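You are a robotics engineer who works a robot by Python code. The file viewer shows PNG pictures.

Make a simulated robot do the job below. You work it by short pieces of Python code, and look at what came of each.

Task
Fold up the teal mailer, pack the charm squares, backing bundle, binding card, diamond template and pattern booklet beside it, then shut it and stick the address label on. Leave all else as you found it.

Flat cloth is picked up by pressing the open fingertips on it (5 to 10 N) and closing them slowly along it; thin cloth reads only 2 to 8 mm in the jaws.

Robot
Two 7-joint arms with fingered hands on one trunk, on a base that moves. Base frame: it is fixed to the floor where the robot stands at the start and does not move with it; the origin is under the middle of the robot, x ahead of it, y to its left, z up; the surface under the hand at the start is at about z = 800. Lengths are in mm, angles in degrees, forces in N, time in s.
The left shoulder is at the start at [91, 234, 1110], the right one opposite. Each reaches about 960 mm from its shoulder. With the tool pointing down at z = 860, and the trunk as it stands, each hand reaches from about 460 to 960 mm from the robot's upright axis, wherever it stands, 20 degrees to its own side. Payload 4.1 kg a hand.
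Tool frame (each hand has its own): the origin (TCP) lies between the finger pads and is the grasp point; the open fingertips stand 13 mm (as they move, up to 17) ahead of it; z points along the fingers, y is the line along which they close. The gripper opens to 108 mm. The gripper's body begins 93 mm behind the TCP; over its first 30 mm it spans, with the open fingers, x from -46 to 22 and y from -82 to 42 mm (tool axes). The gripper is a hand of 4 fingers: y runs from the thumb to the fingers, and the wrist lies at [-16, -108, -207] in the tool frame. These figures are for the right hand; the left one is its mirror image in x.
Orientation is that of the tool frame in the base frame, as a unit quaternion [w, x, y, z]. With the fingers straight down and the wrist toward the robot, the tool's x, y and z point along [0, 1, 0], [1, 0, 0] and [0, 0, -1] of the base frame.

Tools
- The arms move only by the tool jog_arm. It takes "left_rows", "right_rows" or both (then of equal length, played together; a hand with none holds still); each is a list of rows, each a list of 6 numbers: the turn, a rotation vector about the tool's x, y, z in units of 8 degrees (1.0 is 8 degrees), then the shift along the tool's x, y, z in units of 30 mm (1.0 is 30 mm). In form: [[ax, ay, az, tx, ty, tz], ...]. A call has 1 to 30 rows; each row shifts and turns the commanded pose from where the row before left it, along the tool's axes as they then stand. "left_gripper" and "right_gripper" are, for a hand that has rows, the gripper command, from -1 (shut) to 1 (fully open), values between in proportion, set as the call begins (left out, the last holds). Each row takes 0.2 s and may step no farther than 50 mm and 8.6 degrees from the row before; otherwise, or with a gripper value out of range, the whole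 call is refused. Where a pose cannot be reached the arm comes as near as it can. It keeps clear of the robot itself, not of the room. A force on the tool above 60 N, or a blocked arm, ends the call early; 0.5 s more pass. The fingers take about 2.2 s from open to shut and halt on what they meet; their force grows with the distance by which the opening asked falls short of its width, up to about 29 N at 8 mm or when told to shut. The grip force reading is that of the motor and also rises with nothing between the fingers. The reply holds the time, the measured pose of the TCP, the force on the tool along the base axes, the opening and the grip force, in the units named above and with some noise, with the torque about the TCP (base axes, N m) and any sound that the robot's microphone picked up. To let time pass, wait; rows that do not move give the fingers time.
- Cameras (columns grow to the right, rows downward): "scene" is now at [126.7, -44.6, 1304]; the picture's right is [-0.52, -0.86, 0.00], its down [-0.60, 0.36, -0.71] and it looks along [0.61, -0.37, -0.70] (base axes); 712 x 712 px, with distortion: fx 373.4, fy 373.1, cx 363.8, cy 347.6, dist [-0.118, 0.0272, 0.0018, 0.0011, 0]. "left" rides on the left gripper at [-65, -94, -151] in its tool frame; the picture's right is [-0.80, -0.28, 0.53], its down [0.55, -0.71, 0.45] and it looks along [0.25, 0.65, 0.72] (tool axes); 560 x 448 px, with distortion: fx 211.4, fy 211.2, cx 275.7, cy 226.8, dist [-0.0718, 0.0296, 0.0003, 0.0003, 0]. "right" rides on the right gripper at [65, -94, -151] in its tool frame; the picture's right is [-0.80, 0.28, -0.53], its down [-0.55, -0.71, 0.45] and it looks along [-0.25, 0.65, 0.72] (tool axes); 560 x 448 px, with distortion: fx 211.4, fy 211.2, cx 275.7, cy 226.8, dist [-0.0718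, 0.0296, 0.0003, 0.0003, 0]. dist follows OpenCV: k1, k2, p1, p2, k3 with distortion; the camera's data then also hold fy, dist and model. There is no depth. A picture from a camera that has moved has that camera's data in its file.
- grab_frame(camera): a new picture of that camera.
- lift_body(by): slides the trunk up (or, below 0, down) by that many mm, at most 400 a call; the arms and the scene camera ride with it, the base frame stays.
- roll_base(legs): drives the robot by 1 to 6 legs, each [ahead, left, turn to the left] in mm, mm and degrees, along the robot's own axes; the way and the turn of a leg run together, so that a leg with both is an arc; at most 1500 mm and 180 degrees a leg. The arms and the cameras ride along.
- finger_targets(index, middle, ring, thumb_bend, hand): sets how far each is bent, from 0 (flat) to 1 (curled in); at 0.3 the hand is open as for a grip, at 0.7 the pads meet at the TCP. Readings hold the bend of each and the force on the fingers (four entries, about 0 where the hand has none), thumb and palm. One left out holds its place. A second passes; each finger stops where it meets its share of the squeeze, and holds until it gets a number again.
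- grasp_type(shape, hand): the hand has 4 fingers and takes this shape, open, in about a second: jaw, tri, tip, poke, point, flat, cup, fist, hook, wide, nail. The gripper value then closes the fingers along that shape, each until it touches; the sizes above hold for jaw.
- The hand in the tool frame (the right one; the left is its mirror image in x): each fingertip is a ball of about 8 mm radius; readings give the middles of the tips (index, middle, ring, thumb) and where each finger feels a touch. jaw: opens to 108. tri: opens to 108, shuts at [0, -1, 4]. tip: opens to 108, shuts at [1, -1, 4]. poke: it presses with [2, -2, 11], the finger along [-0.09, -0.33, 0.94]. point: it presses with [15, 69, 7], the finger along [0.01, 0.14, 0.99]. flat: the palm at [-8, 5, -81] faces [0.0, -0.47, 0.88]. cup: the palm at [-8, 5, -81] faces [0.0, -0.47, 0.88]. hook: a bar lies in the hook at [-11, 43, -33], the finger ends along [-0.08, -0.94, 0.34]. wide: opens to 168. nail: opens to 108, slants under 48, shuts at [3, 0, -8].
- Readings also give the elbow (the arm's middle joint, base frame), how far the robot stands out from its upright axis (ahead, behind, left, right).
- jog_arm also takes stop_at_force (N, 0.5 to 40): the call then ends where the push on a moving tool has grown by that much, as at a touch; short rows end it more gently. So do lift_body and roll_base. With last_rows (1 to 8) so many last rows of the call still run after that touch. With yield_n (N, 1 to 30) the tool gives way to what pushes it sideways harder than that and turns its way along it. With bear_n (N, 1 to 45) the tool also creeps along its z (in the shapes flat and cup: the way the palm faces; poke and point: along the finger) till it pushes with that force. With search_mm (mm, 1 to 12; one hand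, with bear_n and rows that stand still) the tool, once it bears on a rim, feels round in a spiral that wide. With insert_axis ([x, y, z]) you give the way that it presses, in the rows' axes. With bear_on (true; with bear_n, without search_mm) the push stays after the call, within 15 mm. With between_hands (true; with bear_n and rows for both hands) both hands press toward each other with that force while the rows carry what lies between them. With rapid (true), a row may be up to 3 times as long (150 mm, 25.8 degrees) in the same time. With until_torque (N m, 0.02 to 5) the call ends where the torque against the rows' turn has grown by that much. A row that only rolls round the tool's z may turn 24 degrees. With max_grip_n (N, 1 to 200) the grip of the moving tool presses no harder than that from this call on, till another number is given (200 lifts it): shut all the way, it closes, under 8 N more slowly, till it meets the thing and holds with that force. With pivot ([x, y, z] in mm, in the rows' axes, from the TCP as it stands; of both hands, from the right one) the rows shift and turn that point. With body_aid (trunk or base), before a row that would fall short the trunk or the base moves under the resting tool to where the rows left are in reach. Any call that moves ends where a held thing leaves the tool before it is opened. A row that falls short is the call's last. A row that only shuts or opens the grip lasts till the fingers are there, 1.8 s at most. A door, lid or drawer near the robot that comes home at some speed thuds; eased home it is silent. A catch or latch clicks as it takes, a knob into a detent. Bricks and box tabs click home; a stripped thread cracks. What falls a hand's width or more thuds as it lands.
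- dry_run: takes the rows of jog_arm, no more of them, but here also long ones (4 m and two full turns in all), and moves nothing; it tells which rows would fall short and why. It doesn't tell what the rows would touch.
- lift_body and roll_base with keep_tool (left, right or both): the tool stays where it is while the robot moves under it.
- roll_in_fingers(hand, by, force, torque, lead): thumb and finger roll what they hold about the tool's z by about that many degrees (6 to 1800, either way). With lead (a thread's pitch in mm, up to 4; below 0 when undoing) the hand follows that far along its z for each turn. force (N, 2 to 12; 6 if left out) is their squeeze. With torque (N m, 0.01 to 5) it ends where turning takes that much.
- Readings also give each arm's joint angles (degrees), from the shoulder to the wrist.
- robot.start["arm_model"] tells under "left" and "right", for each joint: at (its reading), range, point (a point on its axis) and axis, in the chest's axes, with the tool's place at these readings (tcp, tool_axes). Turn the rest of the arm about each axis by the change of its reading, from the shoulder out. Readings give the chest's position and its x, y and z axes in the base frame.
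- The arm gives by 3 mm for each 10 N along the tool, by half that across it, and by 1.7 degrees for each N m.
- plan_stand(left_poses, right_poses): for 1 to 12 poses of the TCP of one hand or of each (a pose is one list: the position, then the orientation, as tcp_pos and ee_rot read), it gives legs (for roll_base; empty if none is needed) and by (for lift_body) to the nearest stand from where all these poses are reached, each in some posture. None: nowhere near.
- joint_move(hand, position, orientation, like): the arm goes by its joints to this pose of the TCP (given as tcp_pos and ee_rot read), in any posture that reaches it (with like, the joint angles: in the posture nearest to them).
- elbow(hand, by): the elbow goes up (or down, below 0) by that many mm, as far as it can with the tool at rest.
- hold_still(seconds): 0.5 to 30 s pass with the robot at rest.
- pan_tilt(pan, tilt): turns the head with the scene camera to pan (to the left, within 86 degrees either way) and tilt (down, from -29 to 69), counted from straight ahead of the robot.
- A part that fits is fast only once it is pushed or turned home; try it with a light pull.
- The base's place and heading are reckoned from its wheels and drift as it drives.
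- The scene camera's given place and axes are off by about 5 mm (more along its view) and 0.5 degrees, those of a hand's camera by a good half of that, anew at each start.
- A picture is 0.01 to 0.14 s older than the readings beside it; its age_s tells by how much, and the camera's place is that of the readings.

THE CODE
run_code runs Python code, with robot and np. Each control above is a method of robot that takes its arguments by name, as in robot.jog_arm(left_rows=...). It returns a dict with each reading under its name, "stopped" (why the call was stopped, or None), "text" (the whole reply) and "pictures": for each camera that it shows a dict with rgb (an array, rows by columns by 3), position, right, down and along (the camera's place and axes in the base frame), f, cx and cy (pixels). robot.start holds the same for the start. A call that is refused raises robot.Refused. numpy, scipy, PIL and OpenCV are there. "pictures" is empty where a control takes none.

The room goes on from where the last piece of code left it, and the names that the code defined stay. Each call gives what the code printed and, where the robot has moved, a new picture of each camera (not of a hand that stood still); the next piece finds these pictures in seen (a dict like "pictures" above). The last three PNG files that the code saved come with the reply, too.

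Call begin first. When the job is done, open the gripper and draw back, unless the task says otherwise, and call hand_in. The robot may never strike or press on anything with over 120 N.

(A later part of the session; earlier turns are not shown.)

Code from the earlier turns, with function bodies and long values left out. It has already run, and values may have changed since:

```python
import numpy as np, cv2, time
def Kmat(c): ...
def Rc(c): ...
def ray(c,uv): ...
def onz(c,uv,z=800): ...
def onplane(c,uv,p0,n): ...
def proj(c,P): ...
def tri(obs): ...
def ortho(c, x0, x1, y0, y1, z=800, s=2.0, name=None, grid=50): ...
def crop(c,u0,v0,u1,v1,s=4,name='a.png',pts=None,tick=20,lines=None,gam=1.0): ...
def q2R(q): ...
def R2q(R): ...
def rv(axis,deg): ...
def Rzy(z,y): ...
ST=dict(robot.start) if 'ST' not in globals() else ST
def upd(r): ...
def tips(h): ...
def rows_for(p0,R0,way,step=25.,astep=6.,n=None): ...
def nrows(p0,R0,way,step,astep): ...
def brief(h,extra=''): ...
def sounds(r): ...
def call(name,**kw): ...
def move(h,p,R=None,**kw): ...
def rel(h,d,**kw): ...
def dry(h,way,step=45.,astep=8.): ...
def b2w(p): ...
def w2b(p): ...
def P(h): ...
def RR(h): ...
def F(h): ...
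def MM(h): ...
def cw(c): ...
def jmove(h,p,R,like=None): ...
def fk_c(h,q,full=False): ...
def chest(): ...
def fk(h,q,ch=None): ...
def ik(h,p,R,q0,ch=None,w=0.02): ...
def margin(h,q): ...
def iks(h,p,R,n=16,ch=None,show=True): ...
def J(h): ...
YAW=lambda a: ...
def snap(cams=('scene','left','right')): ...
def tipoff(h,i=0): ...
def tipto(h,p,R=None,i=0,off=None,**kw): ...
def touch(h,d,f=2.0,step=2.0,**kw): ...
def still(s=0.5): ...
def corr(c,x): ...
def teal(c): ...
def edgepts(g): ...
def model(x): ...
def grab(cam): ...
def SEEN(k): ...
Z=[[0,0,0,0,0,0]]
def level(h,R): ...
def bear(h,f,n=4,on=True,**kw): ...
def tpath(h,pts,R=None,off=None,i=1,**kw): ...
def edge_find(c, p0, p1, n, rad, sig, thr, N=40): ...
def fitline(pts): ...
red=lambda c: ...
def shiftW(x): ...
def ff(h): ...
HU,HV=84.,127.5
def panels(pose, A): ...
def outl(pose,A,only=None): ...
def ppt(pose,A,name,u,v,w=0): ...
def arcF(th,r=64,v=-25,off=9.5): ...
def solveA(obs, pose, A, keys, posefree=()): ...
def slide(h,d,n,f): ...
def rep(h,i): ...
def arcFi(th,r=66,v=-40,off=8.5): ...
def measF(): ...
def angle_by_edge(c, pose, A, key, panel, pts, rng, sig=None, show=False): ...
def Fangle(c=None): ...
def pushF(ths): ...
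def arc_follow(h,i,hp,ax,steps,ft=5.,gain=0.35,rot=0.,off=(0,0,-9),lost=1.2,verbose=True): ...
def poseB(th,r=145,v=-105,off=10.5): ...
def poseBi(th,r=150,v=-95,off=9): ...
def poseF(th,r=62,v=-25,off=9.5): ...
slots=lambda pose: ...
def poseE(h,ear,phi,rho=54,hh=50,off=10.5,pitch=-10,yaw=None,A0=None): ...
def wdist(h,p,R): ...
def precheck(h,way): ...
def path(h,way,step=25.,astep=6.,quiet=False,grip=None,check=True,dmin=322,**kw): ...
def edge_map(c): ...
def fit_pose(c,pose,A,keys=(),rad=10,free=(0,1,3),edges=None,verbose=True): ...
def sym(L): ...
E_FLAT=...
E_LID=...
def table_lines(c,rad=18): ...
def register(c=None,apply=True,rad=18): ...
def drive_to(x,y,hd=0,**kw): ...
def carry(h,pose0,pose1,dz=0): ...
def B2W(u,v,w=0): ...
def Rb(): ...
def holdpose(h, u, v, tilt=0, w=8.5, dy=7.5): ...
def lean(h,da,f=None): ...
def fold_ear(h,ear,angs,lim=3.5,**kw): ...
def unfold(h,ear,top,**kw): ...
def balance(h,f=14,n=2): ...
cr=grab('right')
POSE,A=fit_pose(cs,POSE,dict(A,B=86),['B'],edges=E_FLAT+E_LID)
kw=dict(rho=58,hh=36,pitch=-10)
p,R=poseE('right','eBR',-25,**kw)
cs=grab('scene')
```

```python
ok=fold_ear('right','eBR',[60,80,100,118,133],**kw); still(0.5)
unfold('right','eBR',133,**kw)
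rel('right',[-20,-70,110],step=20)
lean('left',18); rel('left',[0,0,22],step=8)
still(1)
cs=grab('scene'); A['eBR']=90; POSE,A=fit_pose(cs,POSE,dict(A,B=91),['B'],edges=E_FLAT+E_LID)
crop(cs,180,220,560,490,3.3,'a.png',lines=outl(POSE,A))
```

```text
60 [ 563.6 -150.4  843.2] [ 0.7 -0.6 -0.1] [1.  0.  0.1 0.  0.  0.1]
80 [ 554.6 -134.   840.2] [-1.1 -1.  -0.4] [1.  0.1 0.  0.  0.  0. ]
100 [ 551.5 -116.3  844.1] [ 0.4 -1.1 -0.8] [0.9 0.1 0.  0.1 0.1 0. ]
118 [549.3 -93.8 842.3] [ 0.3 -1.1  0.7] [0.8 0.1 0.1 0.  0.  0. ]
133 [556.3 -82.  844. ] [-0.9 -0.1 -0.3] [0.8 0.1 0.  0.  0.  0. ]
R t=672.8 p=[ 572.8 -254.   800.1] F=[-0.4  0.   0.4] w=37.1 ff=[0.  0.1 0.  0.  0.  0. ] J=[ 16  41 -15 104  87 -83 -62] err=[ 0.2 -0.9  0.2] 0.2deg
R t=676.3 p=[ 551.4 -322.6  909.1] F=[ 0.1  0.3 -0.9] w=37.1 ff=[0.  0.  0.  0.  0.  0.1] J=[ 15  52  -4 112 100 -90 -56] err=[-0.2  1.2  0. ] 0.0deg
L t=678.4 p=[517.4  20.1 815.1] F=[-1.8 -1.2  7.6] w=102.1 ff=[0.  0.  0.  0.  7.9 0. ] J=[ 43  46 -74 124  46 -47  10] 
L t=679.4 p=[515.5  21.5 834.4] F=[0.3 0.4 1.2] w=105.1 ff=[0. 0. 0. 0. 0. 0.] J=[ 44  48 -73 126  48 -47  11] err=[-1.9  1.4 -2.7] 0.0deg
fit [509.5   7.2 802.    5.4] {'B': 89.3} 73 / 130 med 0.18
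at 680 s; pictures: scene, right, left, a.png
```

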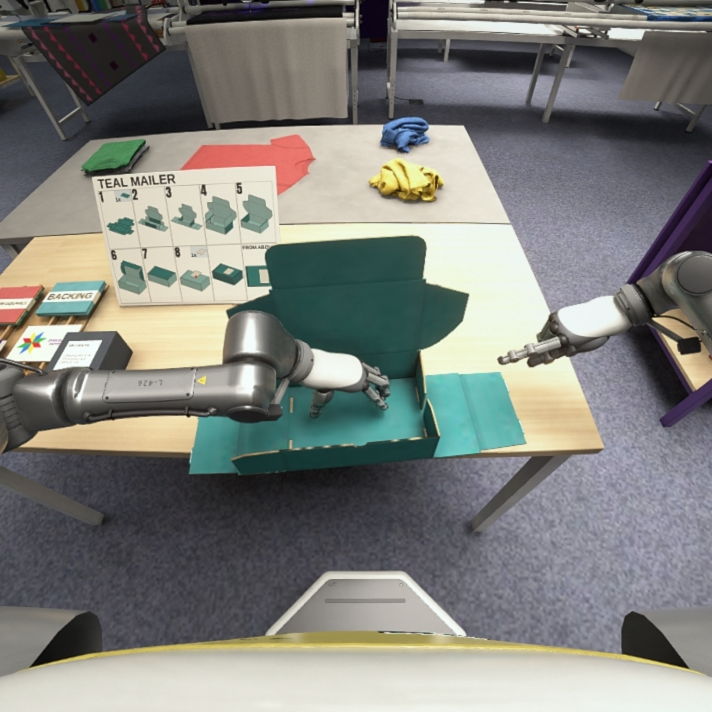

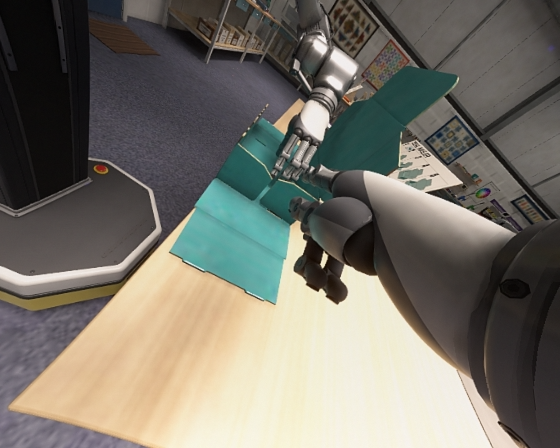

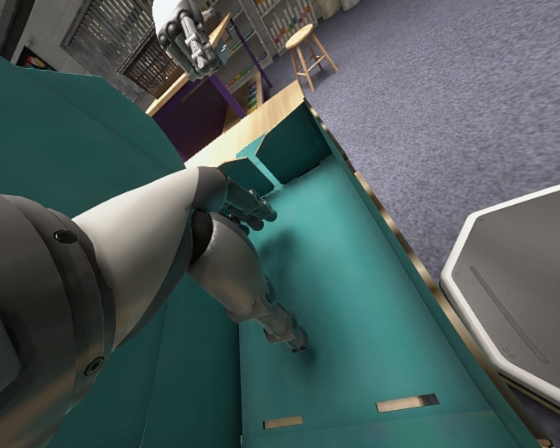

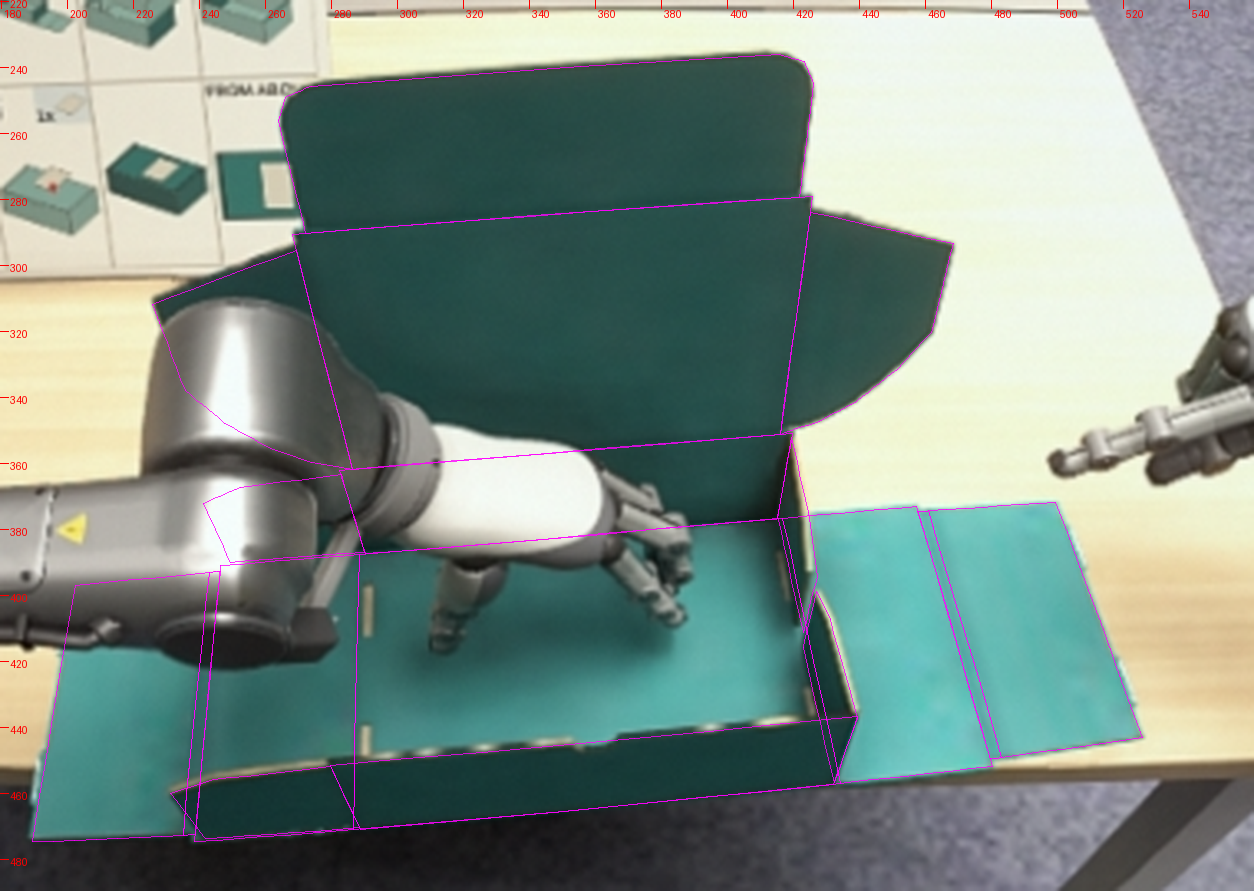

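```python
A['eBR']=93
rel('left',[0,0,110],step=20)
move('left',[520,300,950],YAW(-80))
r=call('grasp_type',shape='flat',hand='left'); r=call('finger_targets',hand='left',middle=0.9,ring=0.9)
r=call('grasp_type',shape='jaw',hand='right'); still(2); print(ST['left_fingertips'],ST['right_fingertips'])
p,R=holdpose('right',8,-15,0,16)
move('right',[530,-250,940],R); move('right',p+[0,0,115],R); move('right',p,R,step=12); bear('right',14)
r=call('pan_tilt',pan=25,tilt=52); cs=grab('scene')
ortho(cs,420,1000,150,1050,800,1.3,'a.png',50)
r=call('pan_tilt',pan=0,tilt=55)
```

```text
L t=682.1 p=[517.4  22.6 944.5] F=[ 0.5  0.3 -0.1] w=105.2 ff=[0. 0. 0. 0. 0. 0.] J=[ 54  52 -67 136  58 -54  17] err=[1.8 1.1 0.1] 0.0deg
L t=685.4 p=[518.7 298.8 949.2] F=[-0.4 -0.   0. ] w=105.2 ff=[0.  0.  0.1 0.  0.  0. ] J=[ 49  90 -61 130 108 -44 -40] err=[-1.3 -1.2 -0.8] 0.3deg
[[-11.8, 101.8, -23.2], [10.4, 30.4, 9.7], [30.9, 23.5, 2.6], [-14.1, 53.4, -29.7]] [[9.5, 61.7, 3.7], [-8.8, 61.0, 4.4], [-27.1, 61.4, 0.1], [-7.3, -61.0, 1.9]]
R t=692.0 p=[ 530.6 -251.9  940.9] F=[-0.1  0.4  0.6] w=105.0 ff=[0.  0.1 0.1 0.  0.  0. ] J=[ 19  51 -11 128  89 -89 -35] err=[ 0.6 -1.9  0.9] 0.3deg
R t=695.2 p=[519.3  -7.8 936. ] F=[-0.5 -0.3 -0.3] w=105.0 ff=[0.1 0.1 0.  0.  0.  0. ] J=[ 35  27 -38 129  63 -89 -10] err=[-0.7 -0.4  0.2] 0.4deg
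R t=697.7 p=[520.5  -6.5 820.2] F=[-0.3  1.1  0.6] w=105.0 ff=[0.1 0.1 0.  0.1 0.1 0. ] J=[ 26  26 -44 120  54 -79 -21] err=[ 0.6  0.9 -0.6] 0.3deg
R t=699.0 p=[519.3  -6.4 812.9] F=[-0.8 -3.  13.5] w=104.1 ff=[ 0.1 10.5  0.1  0.   3.7  0. ] J=[ 25  26 -44 119  54 -77 -22]
at 702 s; pictures: scene, right, left, a.png
```

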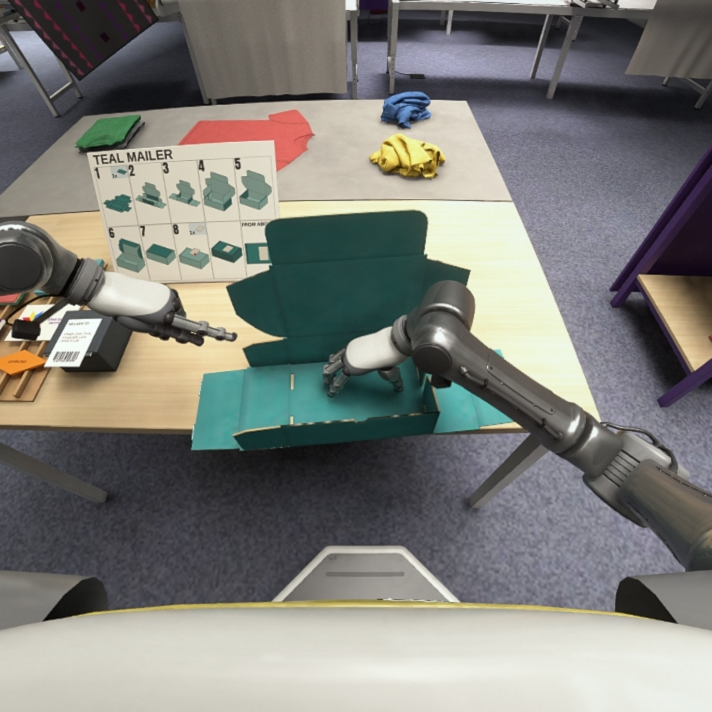

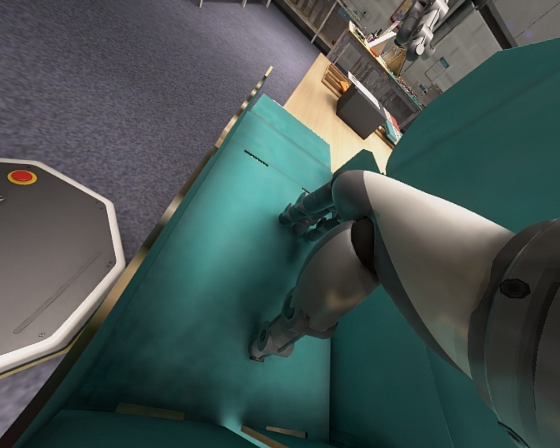

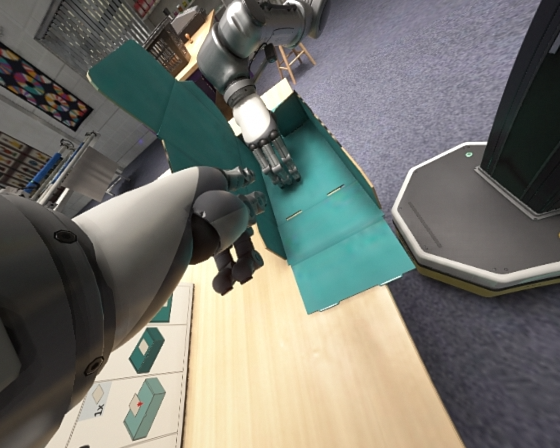

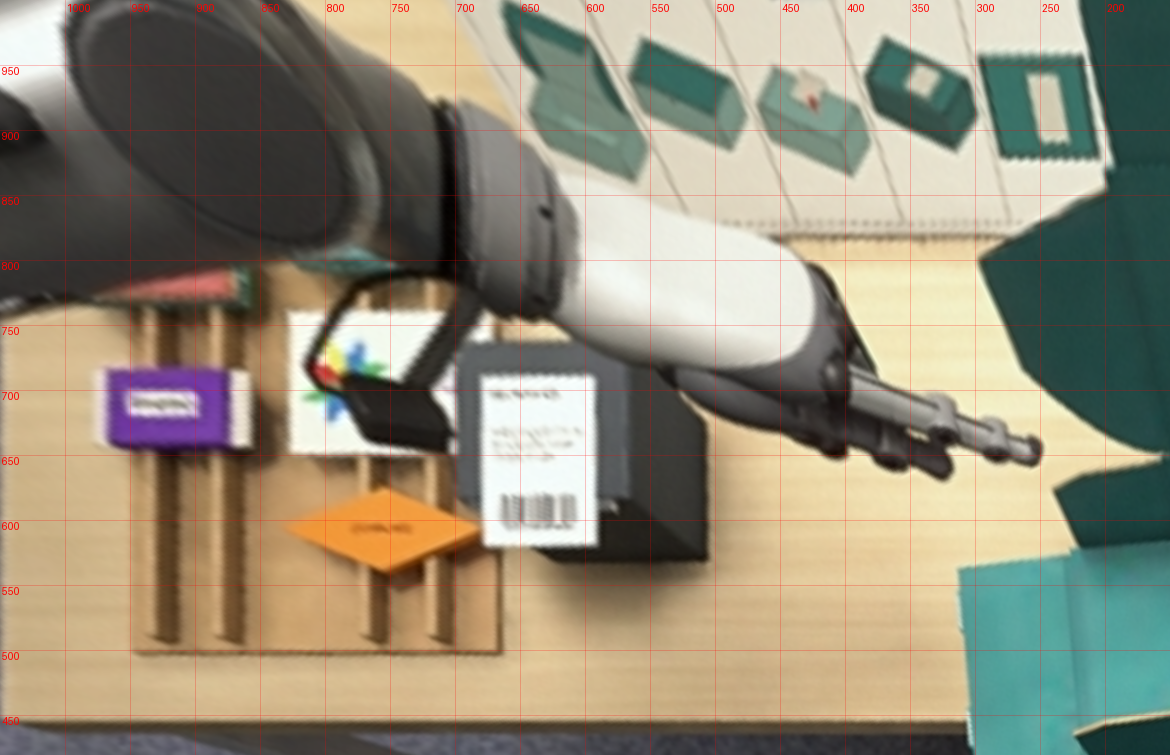

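```python
lean('right',-9,14); balance('right'); lean('right',-9,14); balance('right',14,3)
cs=grab('scene'); POSE,A=fit_pose(cs,POSE,dict(A,B=86),['B'],edges=E_FLAT+E_LID)
print(ST['left_fingertips'])
assert A['B']<87.5
kw=dict(rho=58,hh=38,pitch=-10)
p,R=poseE('left','eBL',-25,**kw)
path('left',[(p+[0,60,90],R),(p+[0,50,20],R),(p,R)],step=15); print(b2w(ST['left_elbow']))
ok=fold_ear('left','eBL',[-5,10,25,40],**kw)
cs=grab('scene'); A['eBL']=40
crop(cs,170,290,370,460,5,'a.png',lines=outl(POSE,A,['B','eBL','oL','wL']))
```

```text
R t=703.1 p=[521.7  -6.7 816.3] F=[-0.6 -4.9 17.5] w=101.7 ff=[ 0.1 16.4  0.   0.   1.   0. ] J=[ 28  25 -42 114  63 -80 -21] 
R t=704.4 p=[521.9  -7.  816.5] F=[-0.8 -3.9 13.3] w=101.7 ff=[0.1 9.4 0.  0.1 3.9 0.1] J=[ 28  25 -42 114  64 -80 -21] 
R t=706.0 p=[522.8  -6.3 817.4] F=[ 1.5 -4.4 16.9] w=106.5 ff=[ 0.  10.8  5.5  0.   0.   0.1] J=[ 30  24 -40 108  72 -83 -20] 
R t=708.5 p=[523.3  -5.8 817. ] F=[ 0.8 -2.3 14.8] w=104.3 ff=[0.  6.6 2.9 0.  4.8 0.1] J=[ 30  24 -40 108  72 -82 -20] 
fit [509.9   7.  802.    5.3] {'B': 82.7} 92 / 130 med 0.34
[[-12.0, 102.9, -24.6], [11.6, -15.0, -42.5], [27.0, -18.5, -47.1], [-14.1, 53.4, -29.7]]
L t=712.8 p=[642.5 285.8 793.7] F=[ 0.1 -0.5  0.4] w=35.4 ff=[0.1 0.  0.  0.1 0.  0. ] J=[ 46  58 -59  81 123 -63 -86] err=[1.7 1.5 0.4] 0.3deg
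[ 372.5  515.6 1119.6]
-5 [595.9 195.4 836.3] [-0.3 -0.4  0.2] [0. 0. 0. 0. 0. 0.]
10 [582.8 196.  842. ] [ 1.4 -0.3 -0.3] [0.9 0.1 0.1 0.  0.  0. ]
25 [568.5 195.2 841.5] [1.7 0.5 0.5] [1.4 0.  0.  0.1 0.  0. ]
40 [552.4 186.2 843.7] [ 1.2 -0.5 -0.7] [1.2 0.  0.  0.  0.  0. ]
at 719 s; pictures: scene, right, left, a.png
```

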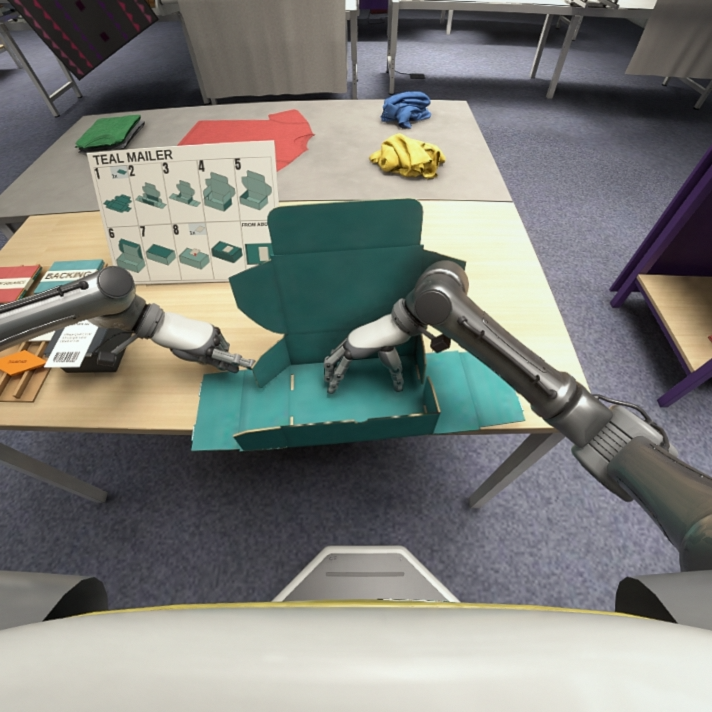

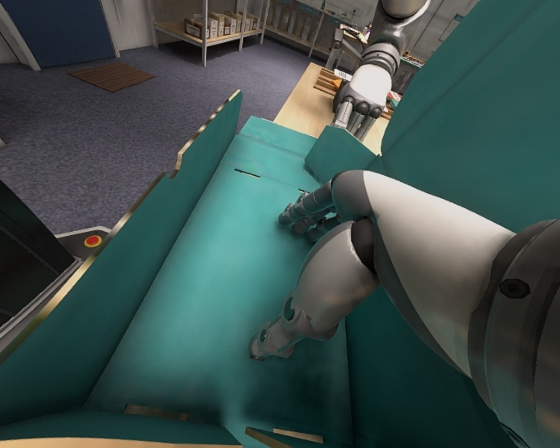

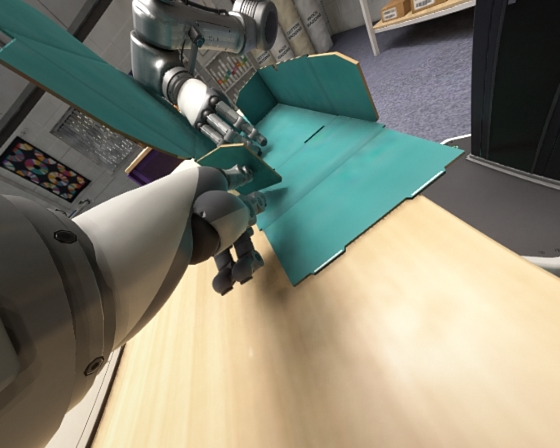

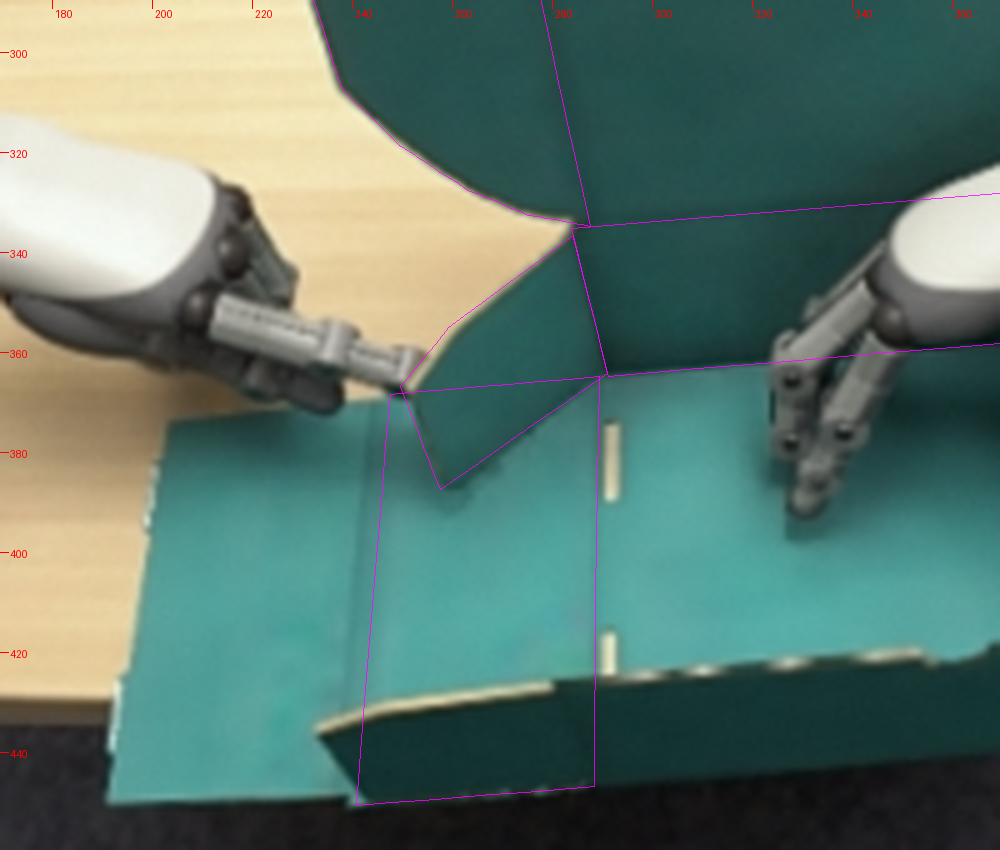

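```python
ok=fold_ear('left','eBL',[60,80,100,118,131],**kw); still(0.3)
unfold('left','eBL',131,**kw)
rel('left',[-20,60,90],step=20)
lean('right',18); rel('right',[0,0,22],step=8)
drive_to(-70,0,0,keep_tool='both'); r=call('pan_tilt',pan=0,tilt=52); still(); register()
cs=grab('scene'); A['eBL']=90; POSE,A=fit_pose(cs,POSE,dict(A,B=89),['B'],edges=E_FLAT+E_LID)
p,R=holdpose('right',-36,-15,6,16)
move('right',p+[0,0,6],R,step=8); move('right',p,R,step=8); bear('right',14)
lean('right',13,14); balance('right',14,3)
cr=grab('right');cs=grab('scene'); POSE,A=fit_pose(cs,POSE,A,['B'],edges=E_FLAT+E_LID)
crop(cr,0,0,410,448,2.3,'a.png',lines=[outl(POSE,{'F':a},['F'])[0][1:3] for a in(80,85,90,95)]+outl(POSE,{},['base']),tick=50)
crop(cs,180,200,540,450,3.4,'b.png',lines=outl(POSE,dict(A,F=86)))
```

```text
60 [537.8 172.5 843.9] [0.4 1.3 0.1] [0.8 0.  0.  0.  0.1 0. ]
80 [529.8 154.7 849.1] [0.2 0.8 0.3] [1.  0.  0.  0.1 0.  0.1]
100 [528.  133.2 846.8] [-0.9  1.2 -0.7] [0.7 0.  0.  0.  0.  0. ]
118 [532.7 115.4 848.2] [-0.7 -0.1  0. ] [0.8 0.1 0.1 0.1 0.1 0. ]
131 [539.2 105.1 844.9] [-0.5  0.5 -0.2] [1.1 0.  0.1 0.1 0.1 0. ]
Traceback (most recent call last):
  File "code74", line 2, in <module>
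    ok=fold_ear('left','eBL',[60,80,100,118,131],**kw); still(0.3)
                                                        ~~~~~^^^^^
Refused: 0.3 is not a number from 0.5 to 30
at 728 s; pictures: scene, left
```

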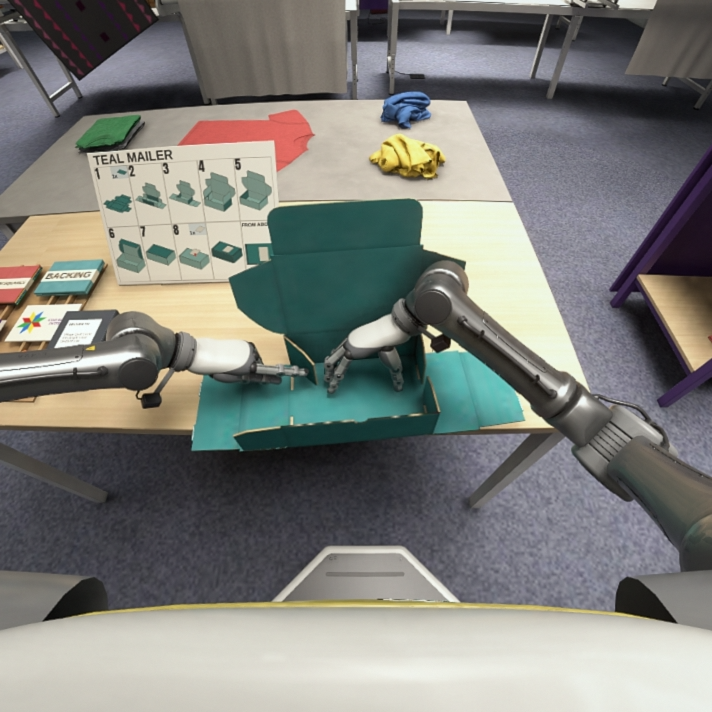

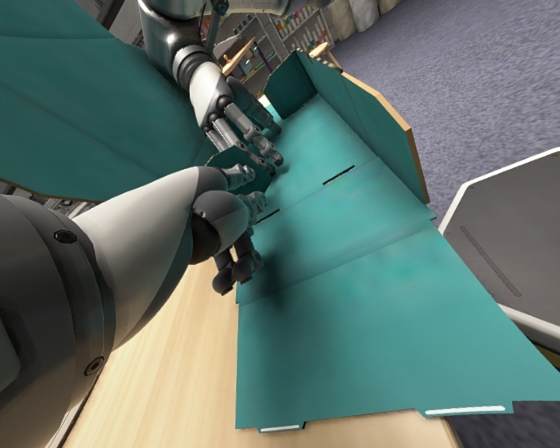

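```python
unfold('left','eBL',131,**kw)
rel('left',[-20,60,90],step=20)
lean('right',18); rel('right',[0,0,22],step=8)
drive_to(-70,0,0,keep_tool='both'); r=call('pan_tilt',pan=0,tilt=52); still(); register()
cs=grab('scene'); A['eBL']=90; POSE,A=fit_pose(cs,POSE,dict(A,B=89),['B'],edges=E_FLAT+E_LID)
p,R=holdpose('right',-36,-15,6,16)
move('right',p+[0,0,6],R,step=8); move('right',p,R,step=8); bear('right',14)
lean('right',13,14); balance('right',14,3)
cr=grab('right');cs=grab('scene'); POSE,A=fit_pose(cs,POSE,A,['B'],edges=E_FLAT+E_LID)
crop(cr,0,0,410,448,2.3,'a.png',lines=[outl(POSE,{'F':a},['F'])[0][1:3] for a in(80,85,90,95)]+outl(POSE,{},['base']),tick=50)
crop(cs,180,200,540,450,3.4,'b.png',lines=outl(POSE,dict(A,F=86)))
```

```text
L t=732.2 p=[523.3 275.5 804.5] F=[ 0.2  0.7 -0.8] w=36.2 ff=[0.  0.  0.  0.  0.1 0. ] J=[ 38  77 -68 117 112 -31 -61] err=[ 0.2 -0.2  1.3] 0.5deg
L t=734.9 p=[503.5 335.7 893.2] F=[-0.1 -0.7  0.1] w=36.2 ff=[0. 0. 0. 0. 0. 0.] J=[ 36  91 -57 121 128 -39 -70] err=[ 0.   0.4 -1.3] 0.0deg
R t=737.0 p=[520.8  -6.5 815.5] F=[-0.7 -0.9  5.9] w=101.3 ff=[0. 0. 0. 0. 7. 0.] J=[ 24  26 -44 119  55 -76 -22] 
R t=738.0 p=[519.5  -6.9 834.4] F=[-0.1  0.1  0.2] w=106.8 ff=[0.1 0.  0.1 0.  0.1 0. ] J=[ 25  27 -42 122  56 -77 -21] err=[-1.3 -0.4 -3.1] 0.0deg
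robot at [-68.7   4.2] 0.3
register 34 36 [-0.13, -2.02, -0.13] med 0.33
fit [509.8   7.  802.    5.3] {'B': 89.8} 86 / 130 med 0.27
R t=744.5 p=[474.9  -9.9 826.9] F=[ 0.2 -0.2 -0.3] w=106.9 ff=[0.  0.1 0.1 0.1 0.  0. ] J=[ 31  26 -42 111  56 -74 -29] err=[-1.3  1.9  0. ] 0.7deg
R t=745.0 p=[476.7 -13.  819. ] F=[ 0.5 -0.7  0.2] w=106.9 ff=[0.1 0.1 0.1 0.  0.1 0. ] J=[ 31  26 -42 110  56 -74 -29] err=[ 0.5 -1.2 -1.9] 0.6deg
R t=746.3 p=[477.9 -12.9 812.1] F=[-1.3 -1.5 12.7] w=106.3 ff=[0.6 7.6 0.  0.1 4.9 0. ] J=[ 30  26 -43 109  55 -72 -30] 
R t=748.2 p=[476.5 -12.7 814.3] F=[-1.7  0.1 12.9] w=102.6 ff=[6.  0.  0.  0.  6.7 0. ] J=[ 25  26 -45 115  42 -66 -32] 
R t=748.2 p=[476.5 -12.7 814.3] F=[-1.7  0.1 12.9] w=102.6 ff=[6.  0.  0.  0.  6.7 0. ] J=[ 25  26 -45 115  42 -66 -32] 
fit [509.8   7.1 802.    5.3] {'B': 89.8} 85 / 130 med 0.32
at 748 s; pictures: scene, right, left, a.png, b.png
```

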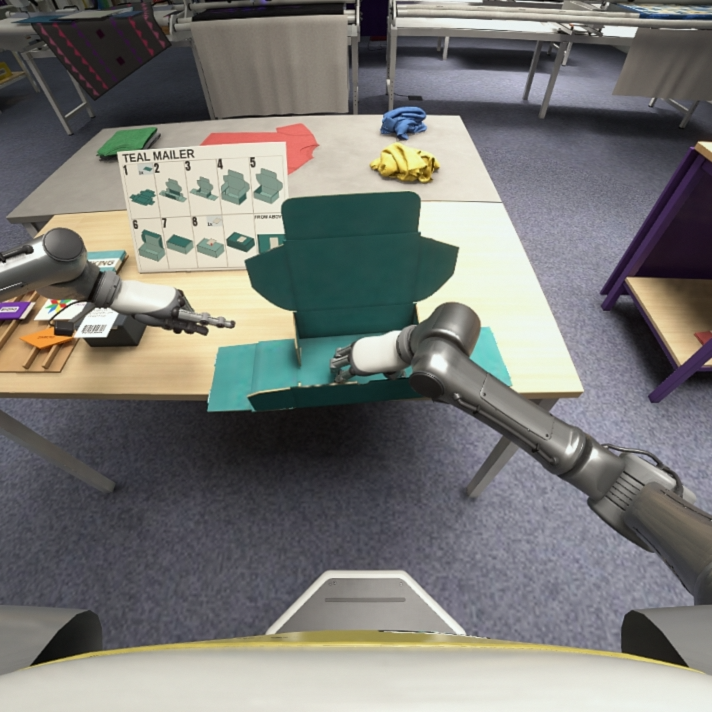

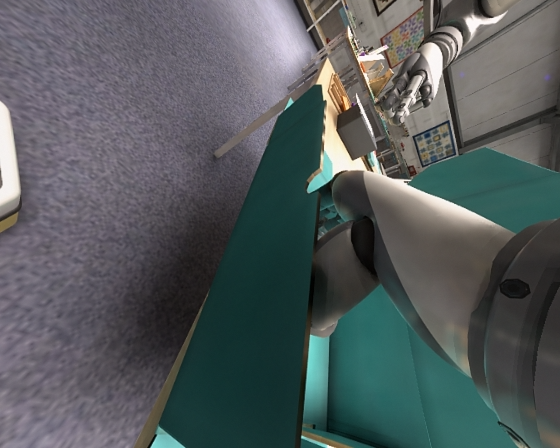

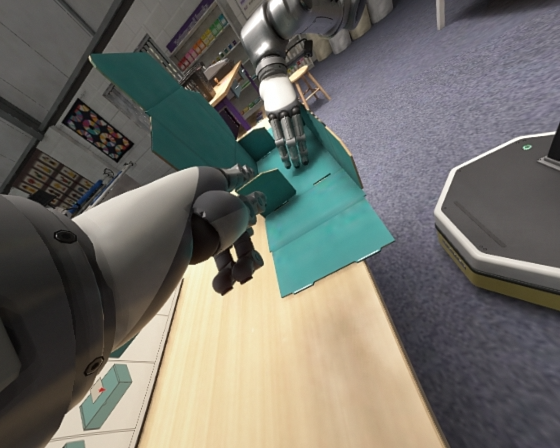

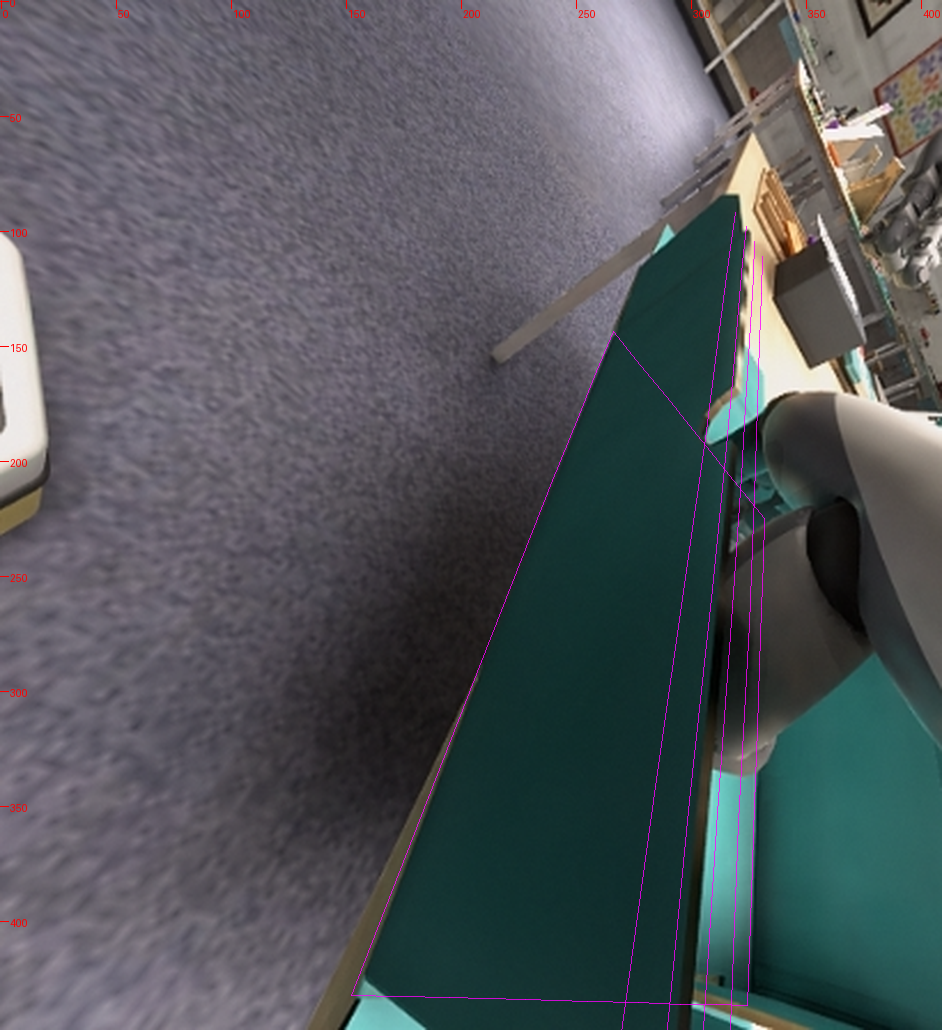

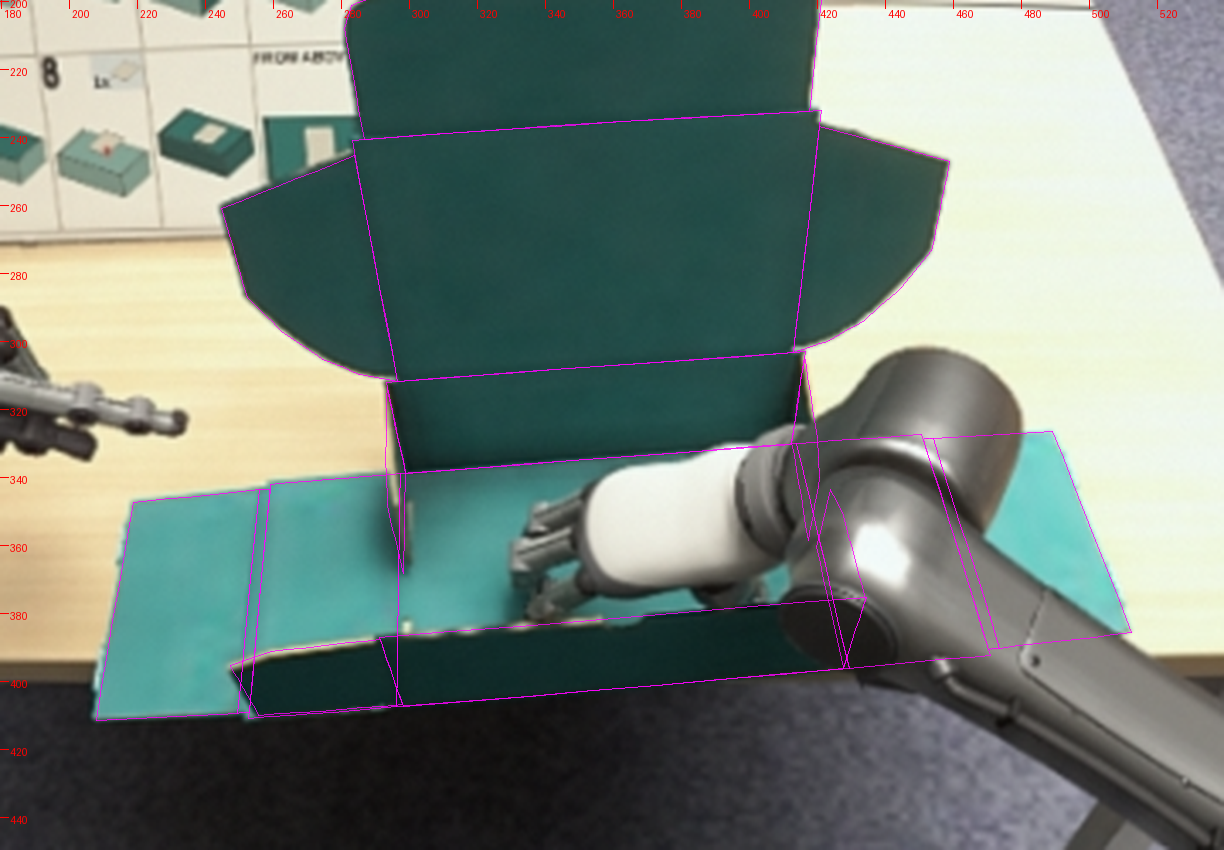

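```python
A['F']=87; A['eBL']=93
kw=dict(rho=58,hh=42,pitch=-10)
p,R=poseE('left','eFL',-25,**kw)
path('left',[(p+[30,70,80],R),(p+[0,40,20],R),(p,R)],step=15); print(b2w(ST['left_elbow']))
ok=fold_ear('left','eFL',[-5,10,25,40,60,80,100,118,133],**kw)
if ok:
    still(0.5); unfold('left','eFL',133,**kw)
    rel('left',[0,70,90],step=20)
    lean('right',-19); rel('right',[10,0,22],step=8); rel('right',[0,0,110],step=20); move('right',[480,-260,950],YAW(80))
cs=grab('scene'); A['eFL']=91; POSE,A=fit_pose(cs,POSE,A,['B'],edges=E_FLAT+E_LID)
crop(cs,260,270,460,420,6,'b.png',lines=outl(POSE,dict(A,F=90)))
```

```text
L t=752.5 p=[322.2 251.1 798.8] F=[ 0.3  0.2 -0.1] w=36.0 ff=[0.  0.  0.  0.  0.1 0. ] J=[ -2  73 -49 134  22 -25  23] err=[1.2 0.9 0.5] 0.3deg
[  18.5  596.6 1096.1]
-5 [390.6 177.9 843.6] [-0.2 -0.2 -0.8] [0.  0.  0.  0.1 0.  0. ]
10 [406.6 179.5 843.8] [-1.1 -0.5  0. ] [0.7 0.1 0.1 0.1 0.  0. ]
25 [423.3 182.6 843.8] [-0.8  0.5  0.1] [1.1 0.1 0.1 0.  0.1 0. ]
40 [435.4 175.7 844.8] [-2.3  0.9  0.2] [1.  0.1 0.  0.1 0.  0. ]
60 [457.  165.5 848.3] [-0.2  0.5 -0.3] [0.8 0.  0.1 0.  0.  0. ]
80 [465.  146.5 844.3] [-0.4  0.2 -0.8] [0.7 0.1 0.  0.  0.  0. ]
100 [470.7 129.1 848.8] [-0.1  0.9 -0.4] [0.8 0.  0.1 0.1 0.  0.1]
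118 [470.4 112.3 846.5] [ 0.6  0.4 -0.5] [0.8 0.1 0.  0.  0.1 0.1]
133 [466.9  93.3 847.3] [0.6 0.7 0. ] [1.  0.  0.  0.  0.1 0. ]
L t=770.8 p=[462.5 267.6 804. ] F=[ 0.8  0.2 -0.7] w=35.6 ff=[0.1 0.  0.1 0.1 0.1 0. ] J=[  79   66 -134  100   28   27   30] err=[-1.1 -0.7  1.3] 0.0deg
L t=773.5 p=[461.7 338.5 894.2] F=[0.9 0.5 0.3] w=35.6 ff=[0.  0.  0.  0.  0.1 0. ] J=[  80   80 -126   97    0   39   54] err=[-1.1  1.1  0. ] 0.0deg
R t=776.0 p=[479.4 -13.  812.7] F=[ 4.7  1.2 15.5] w=99.0 ff=[5.  4.2 0.  0.  5.3 0. ] J=[ 34  25 -42 106  62 -74 -29] 
R t=777.3 p=[489.2 -12.3 828.4] F=[ 0.7  1.  -0.1] w=104.9 ff=[0.1 0.  0.  0.1 0.1 0. ] J=[ 36  26 -42 105  63 -76 -28] err=[-0.2  0.7 -6.3] 0.0deg
R t=779.0 p=[487.8 -13.4 938.8] F=[ 0.5 -1.2  0.6] w=104.1 ff=[0. 0. 0. 0. 0. 0.] J=[ 43  28 -36 114  70 -85 -18] err=[-1.4 -1.1  0.4] 0.0deg
R t=781.5 p=[ 482.1 -259.7  950.5] F=[-0.6 -0.6 -0.4] w=104.1 ff=[0. 0. 0. 0. 0. 0.] J=[ 27  51 -15 118  86 -86 -32] err=[2.1 0.3 0.5] 0.3deg
fit [509.8   6.5 802.    5.3] {'B': 90.1} 99 / 130 med 0.18
at 781 s; pictures: scene, right, left, b.png
```

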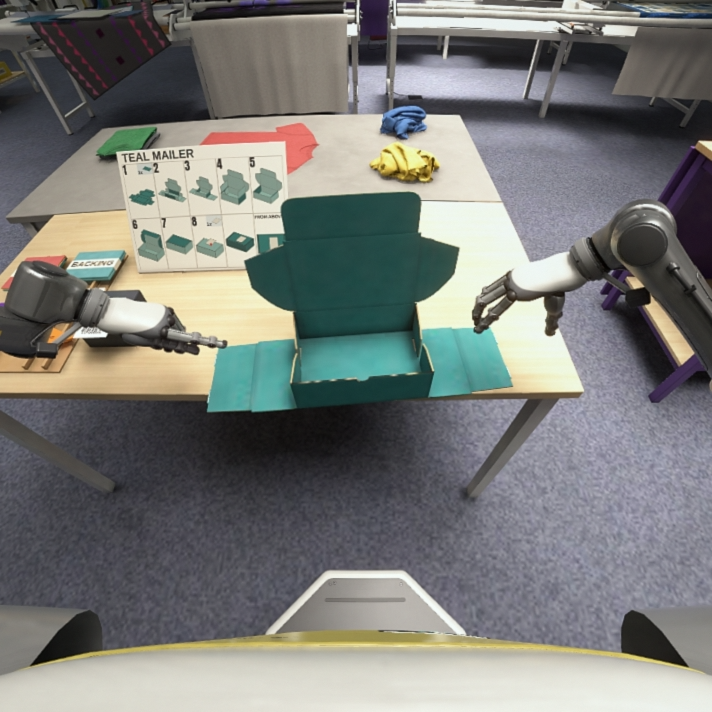

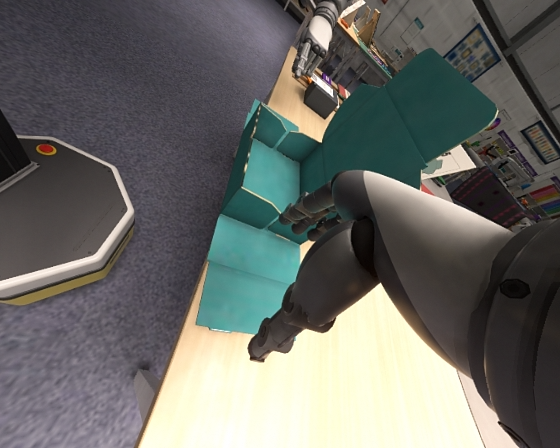

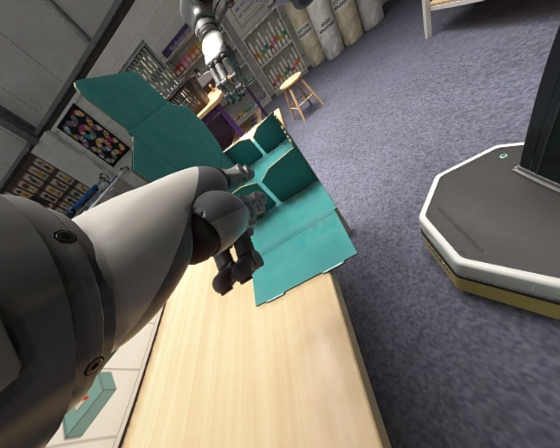

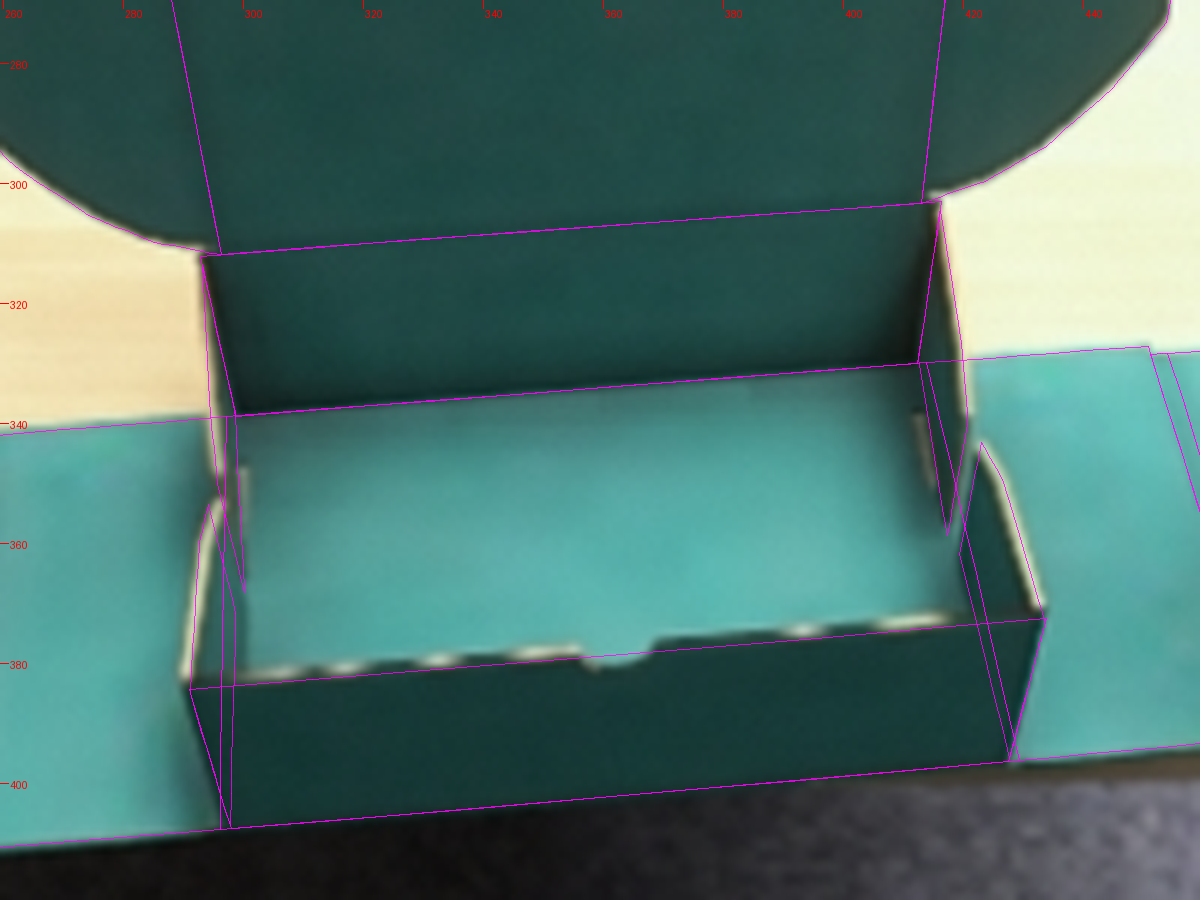

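```python
A.update(F=91.5,eFL=94,eBL=93,eFR=92,eBR=93)
move('left',[400,380,970],YAW(-60)@rv([1,0,0],-10))
jmove('left',np.array([400,380,965.]),YAW(-60)@rv([1,0,0],-10),like=[10,50,0,120,88,-80,-25])
r=call('jog_arm',right_rows=Z*5,right_gripper=0.15)
p,R=holdpose('right',0,-45,0,16)
move('right',p+[0,0,115],R); move('right',p,R,step=12); bear('right',15); balance('right',15); print(tips('right'))
def poseS(h,th,r=140,u=-45,off=10.5,yaw=80,pitch=-10):
    s=1 if h=='left' else -1; t=np.radians(th)
    p=B2W(u,s*(HV+r*np.cos(t)+off*np.sin(t)),r*np.sin(t)-off*np.cos(t))
    R=Rb()@YAW(-s*yaw)@rv([1,0,0],pitch)
    return p-R@tipoff(h,0),R
w0=poseS('left',-5,150,-115,yaw=55); w1=poseS('left',-5,150,-66,yaw=55)
print(w1[0]+w1[1]@tipoff('left',0))
path('left',[(w0[0]+[-10,30,110],w0[1]),(w0[0]+[-10,30,0],w0[1]),w0],step=15); print(b2w(ST['left_elbow']))
path('left',[w1],step=6,stop_at_force=4); print(tips('left')[0])
```

```text
L t=782.9 p=[399.8 379.6 970.1] F=[-0.4  0.8  0.3] w=35.6 ff=[0.1 0.  0.  0.  0.  0.1] J=[  86  103 -127  116  -10   26   73] err=[-0.2 -0.4  0.1] 0.4deg
L t=786.6 p=[399.8 379.3 965.2] F=[ 0.2  0.6 -0.5] w=35.9 ff=[0.  0.  0.  0.1 0.  0.1] J=[ -4  63  12 126  96 -70 -31] err=[-0.2 -0.7  0.2]
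R t=791.1 p=[517.4 -39.1 935.6] F=[0.7 0.2 0.9] w=62.6 ff=[0. 0. 0. 0. 0. 0.] J=[ 44  30 -34 108  73 -85 -24] err=[ 1.2 -0.3 -1.1] 0.4deg
R t=793.5 p=[514.9 -38.2 821. ] F=[-0.7  0.5 -0.6] w=62.6 ff=[0.  0.  0.  0.1 0.  0. ] J=[ 37  27 -40 101  67 -75 -33] err=[-1.3  0.5 -0.7] 0.1deg
R t=794.5 p=[514.  -37.  815.3] F=[-1.9 -0.1 16.9] w=63.0 ff=[ 5.5  0.9  0.1  0.  11.   0.1] J=[ 36  26 -40 100  66 -75 -34] 
R t=794.5 p=[514.  -37.  815.3] F=[-1.9 -0.1 16.9] w=63.0 ff=[ 5.5  0.9  0.1  0.  11.   0.1] J=[ 36  26 -40 100  66 -75 -34] 
[[507.7   2.5 811.4]
 [525.7   1.3 811.4]
 [542.9   1.8 815.7]
 [515.5 -76.7 811.7]]
[418.7 275.2 778.5]
L t=799.3 p=[316.9 353.  734. ] F=[-0.3  0.2  0.2] w=35.9 ff=[0.1 0.1 0.1 0.  0.1 0. ] J=[-22  42  -2 122  69 -55 -43] err=[-0.3 -0.8 -0.5] 0.0deg
[-103.1  487.9  962.6]
L t=801.8 p=[367.  358.  735.2] F=[ 0.8  0.6 -0.6] w=35.8 ff=[0.3 0.  0.  0.  0.  0. ] J=[-14  42  -4 116  70 -56 -42] err=[ 1.  -0.3  0.7] 0.2deg
[419.4 274.9 779.4]
at 802 s; pictures: scene, right, left
```

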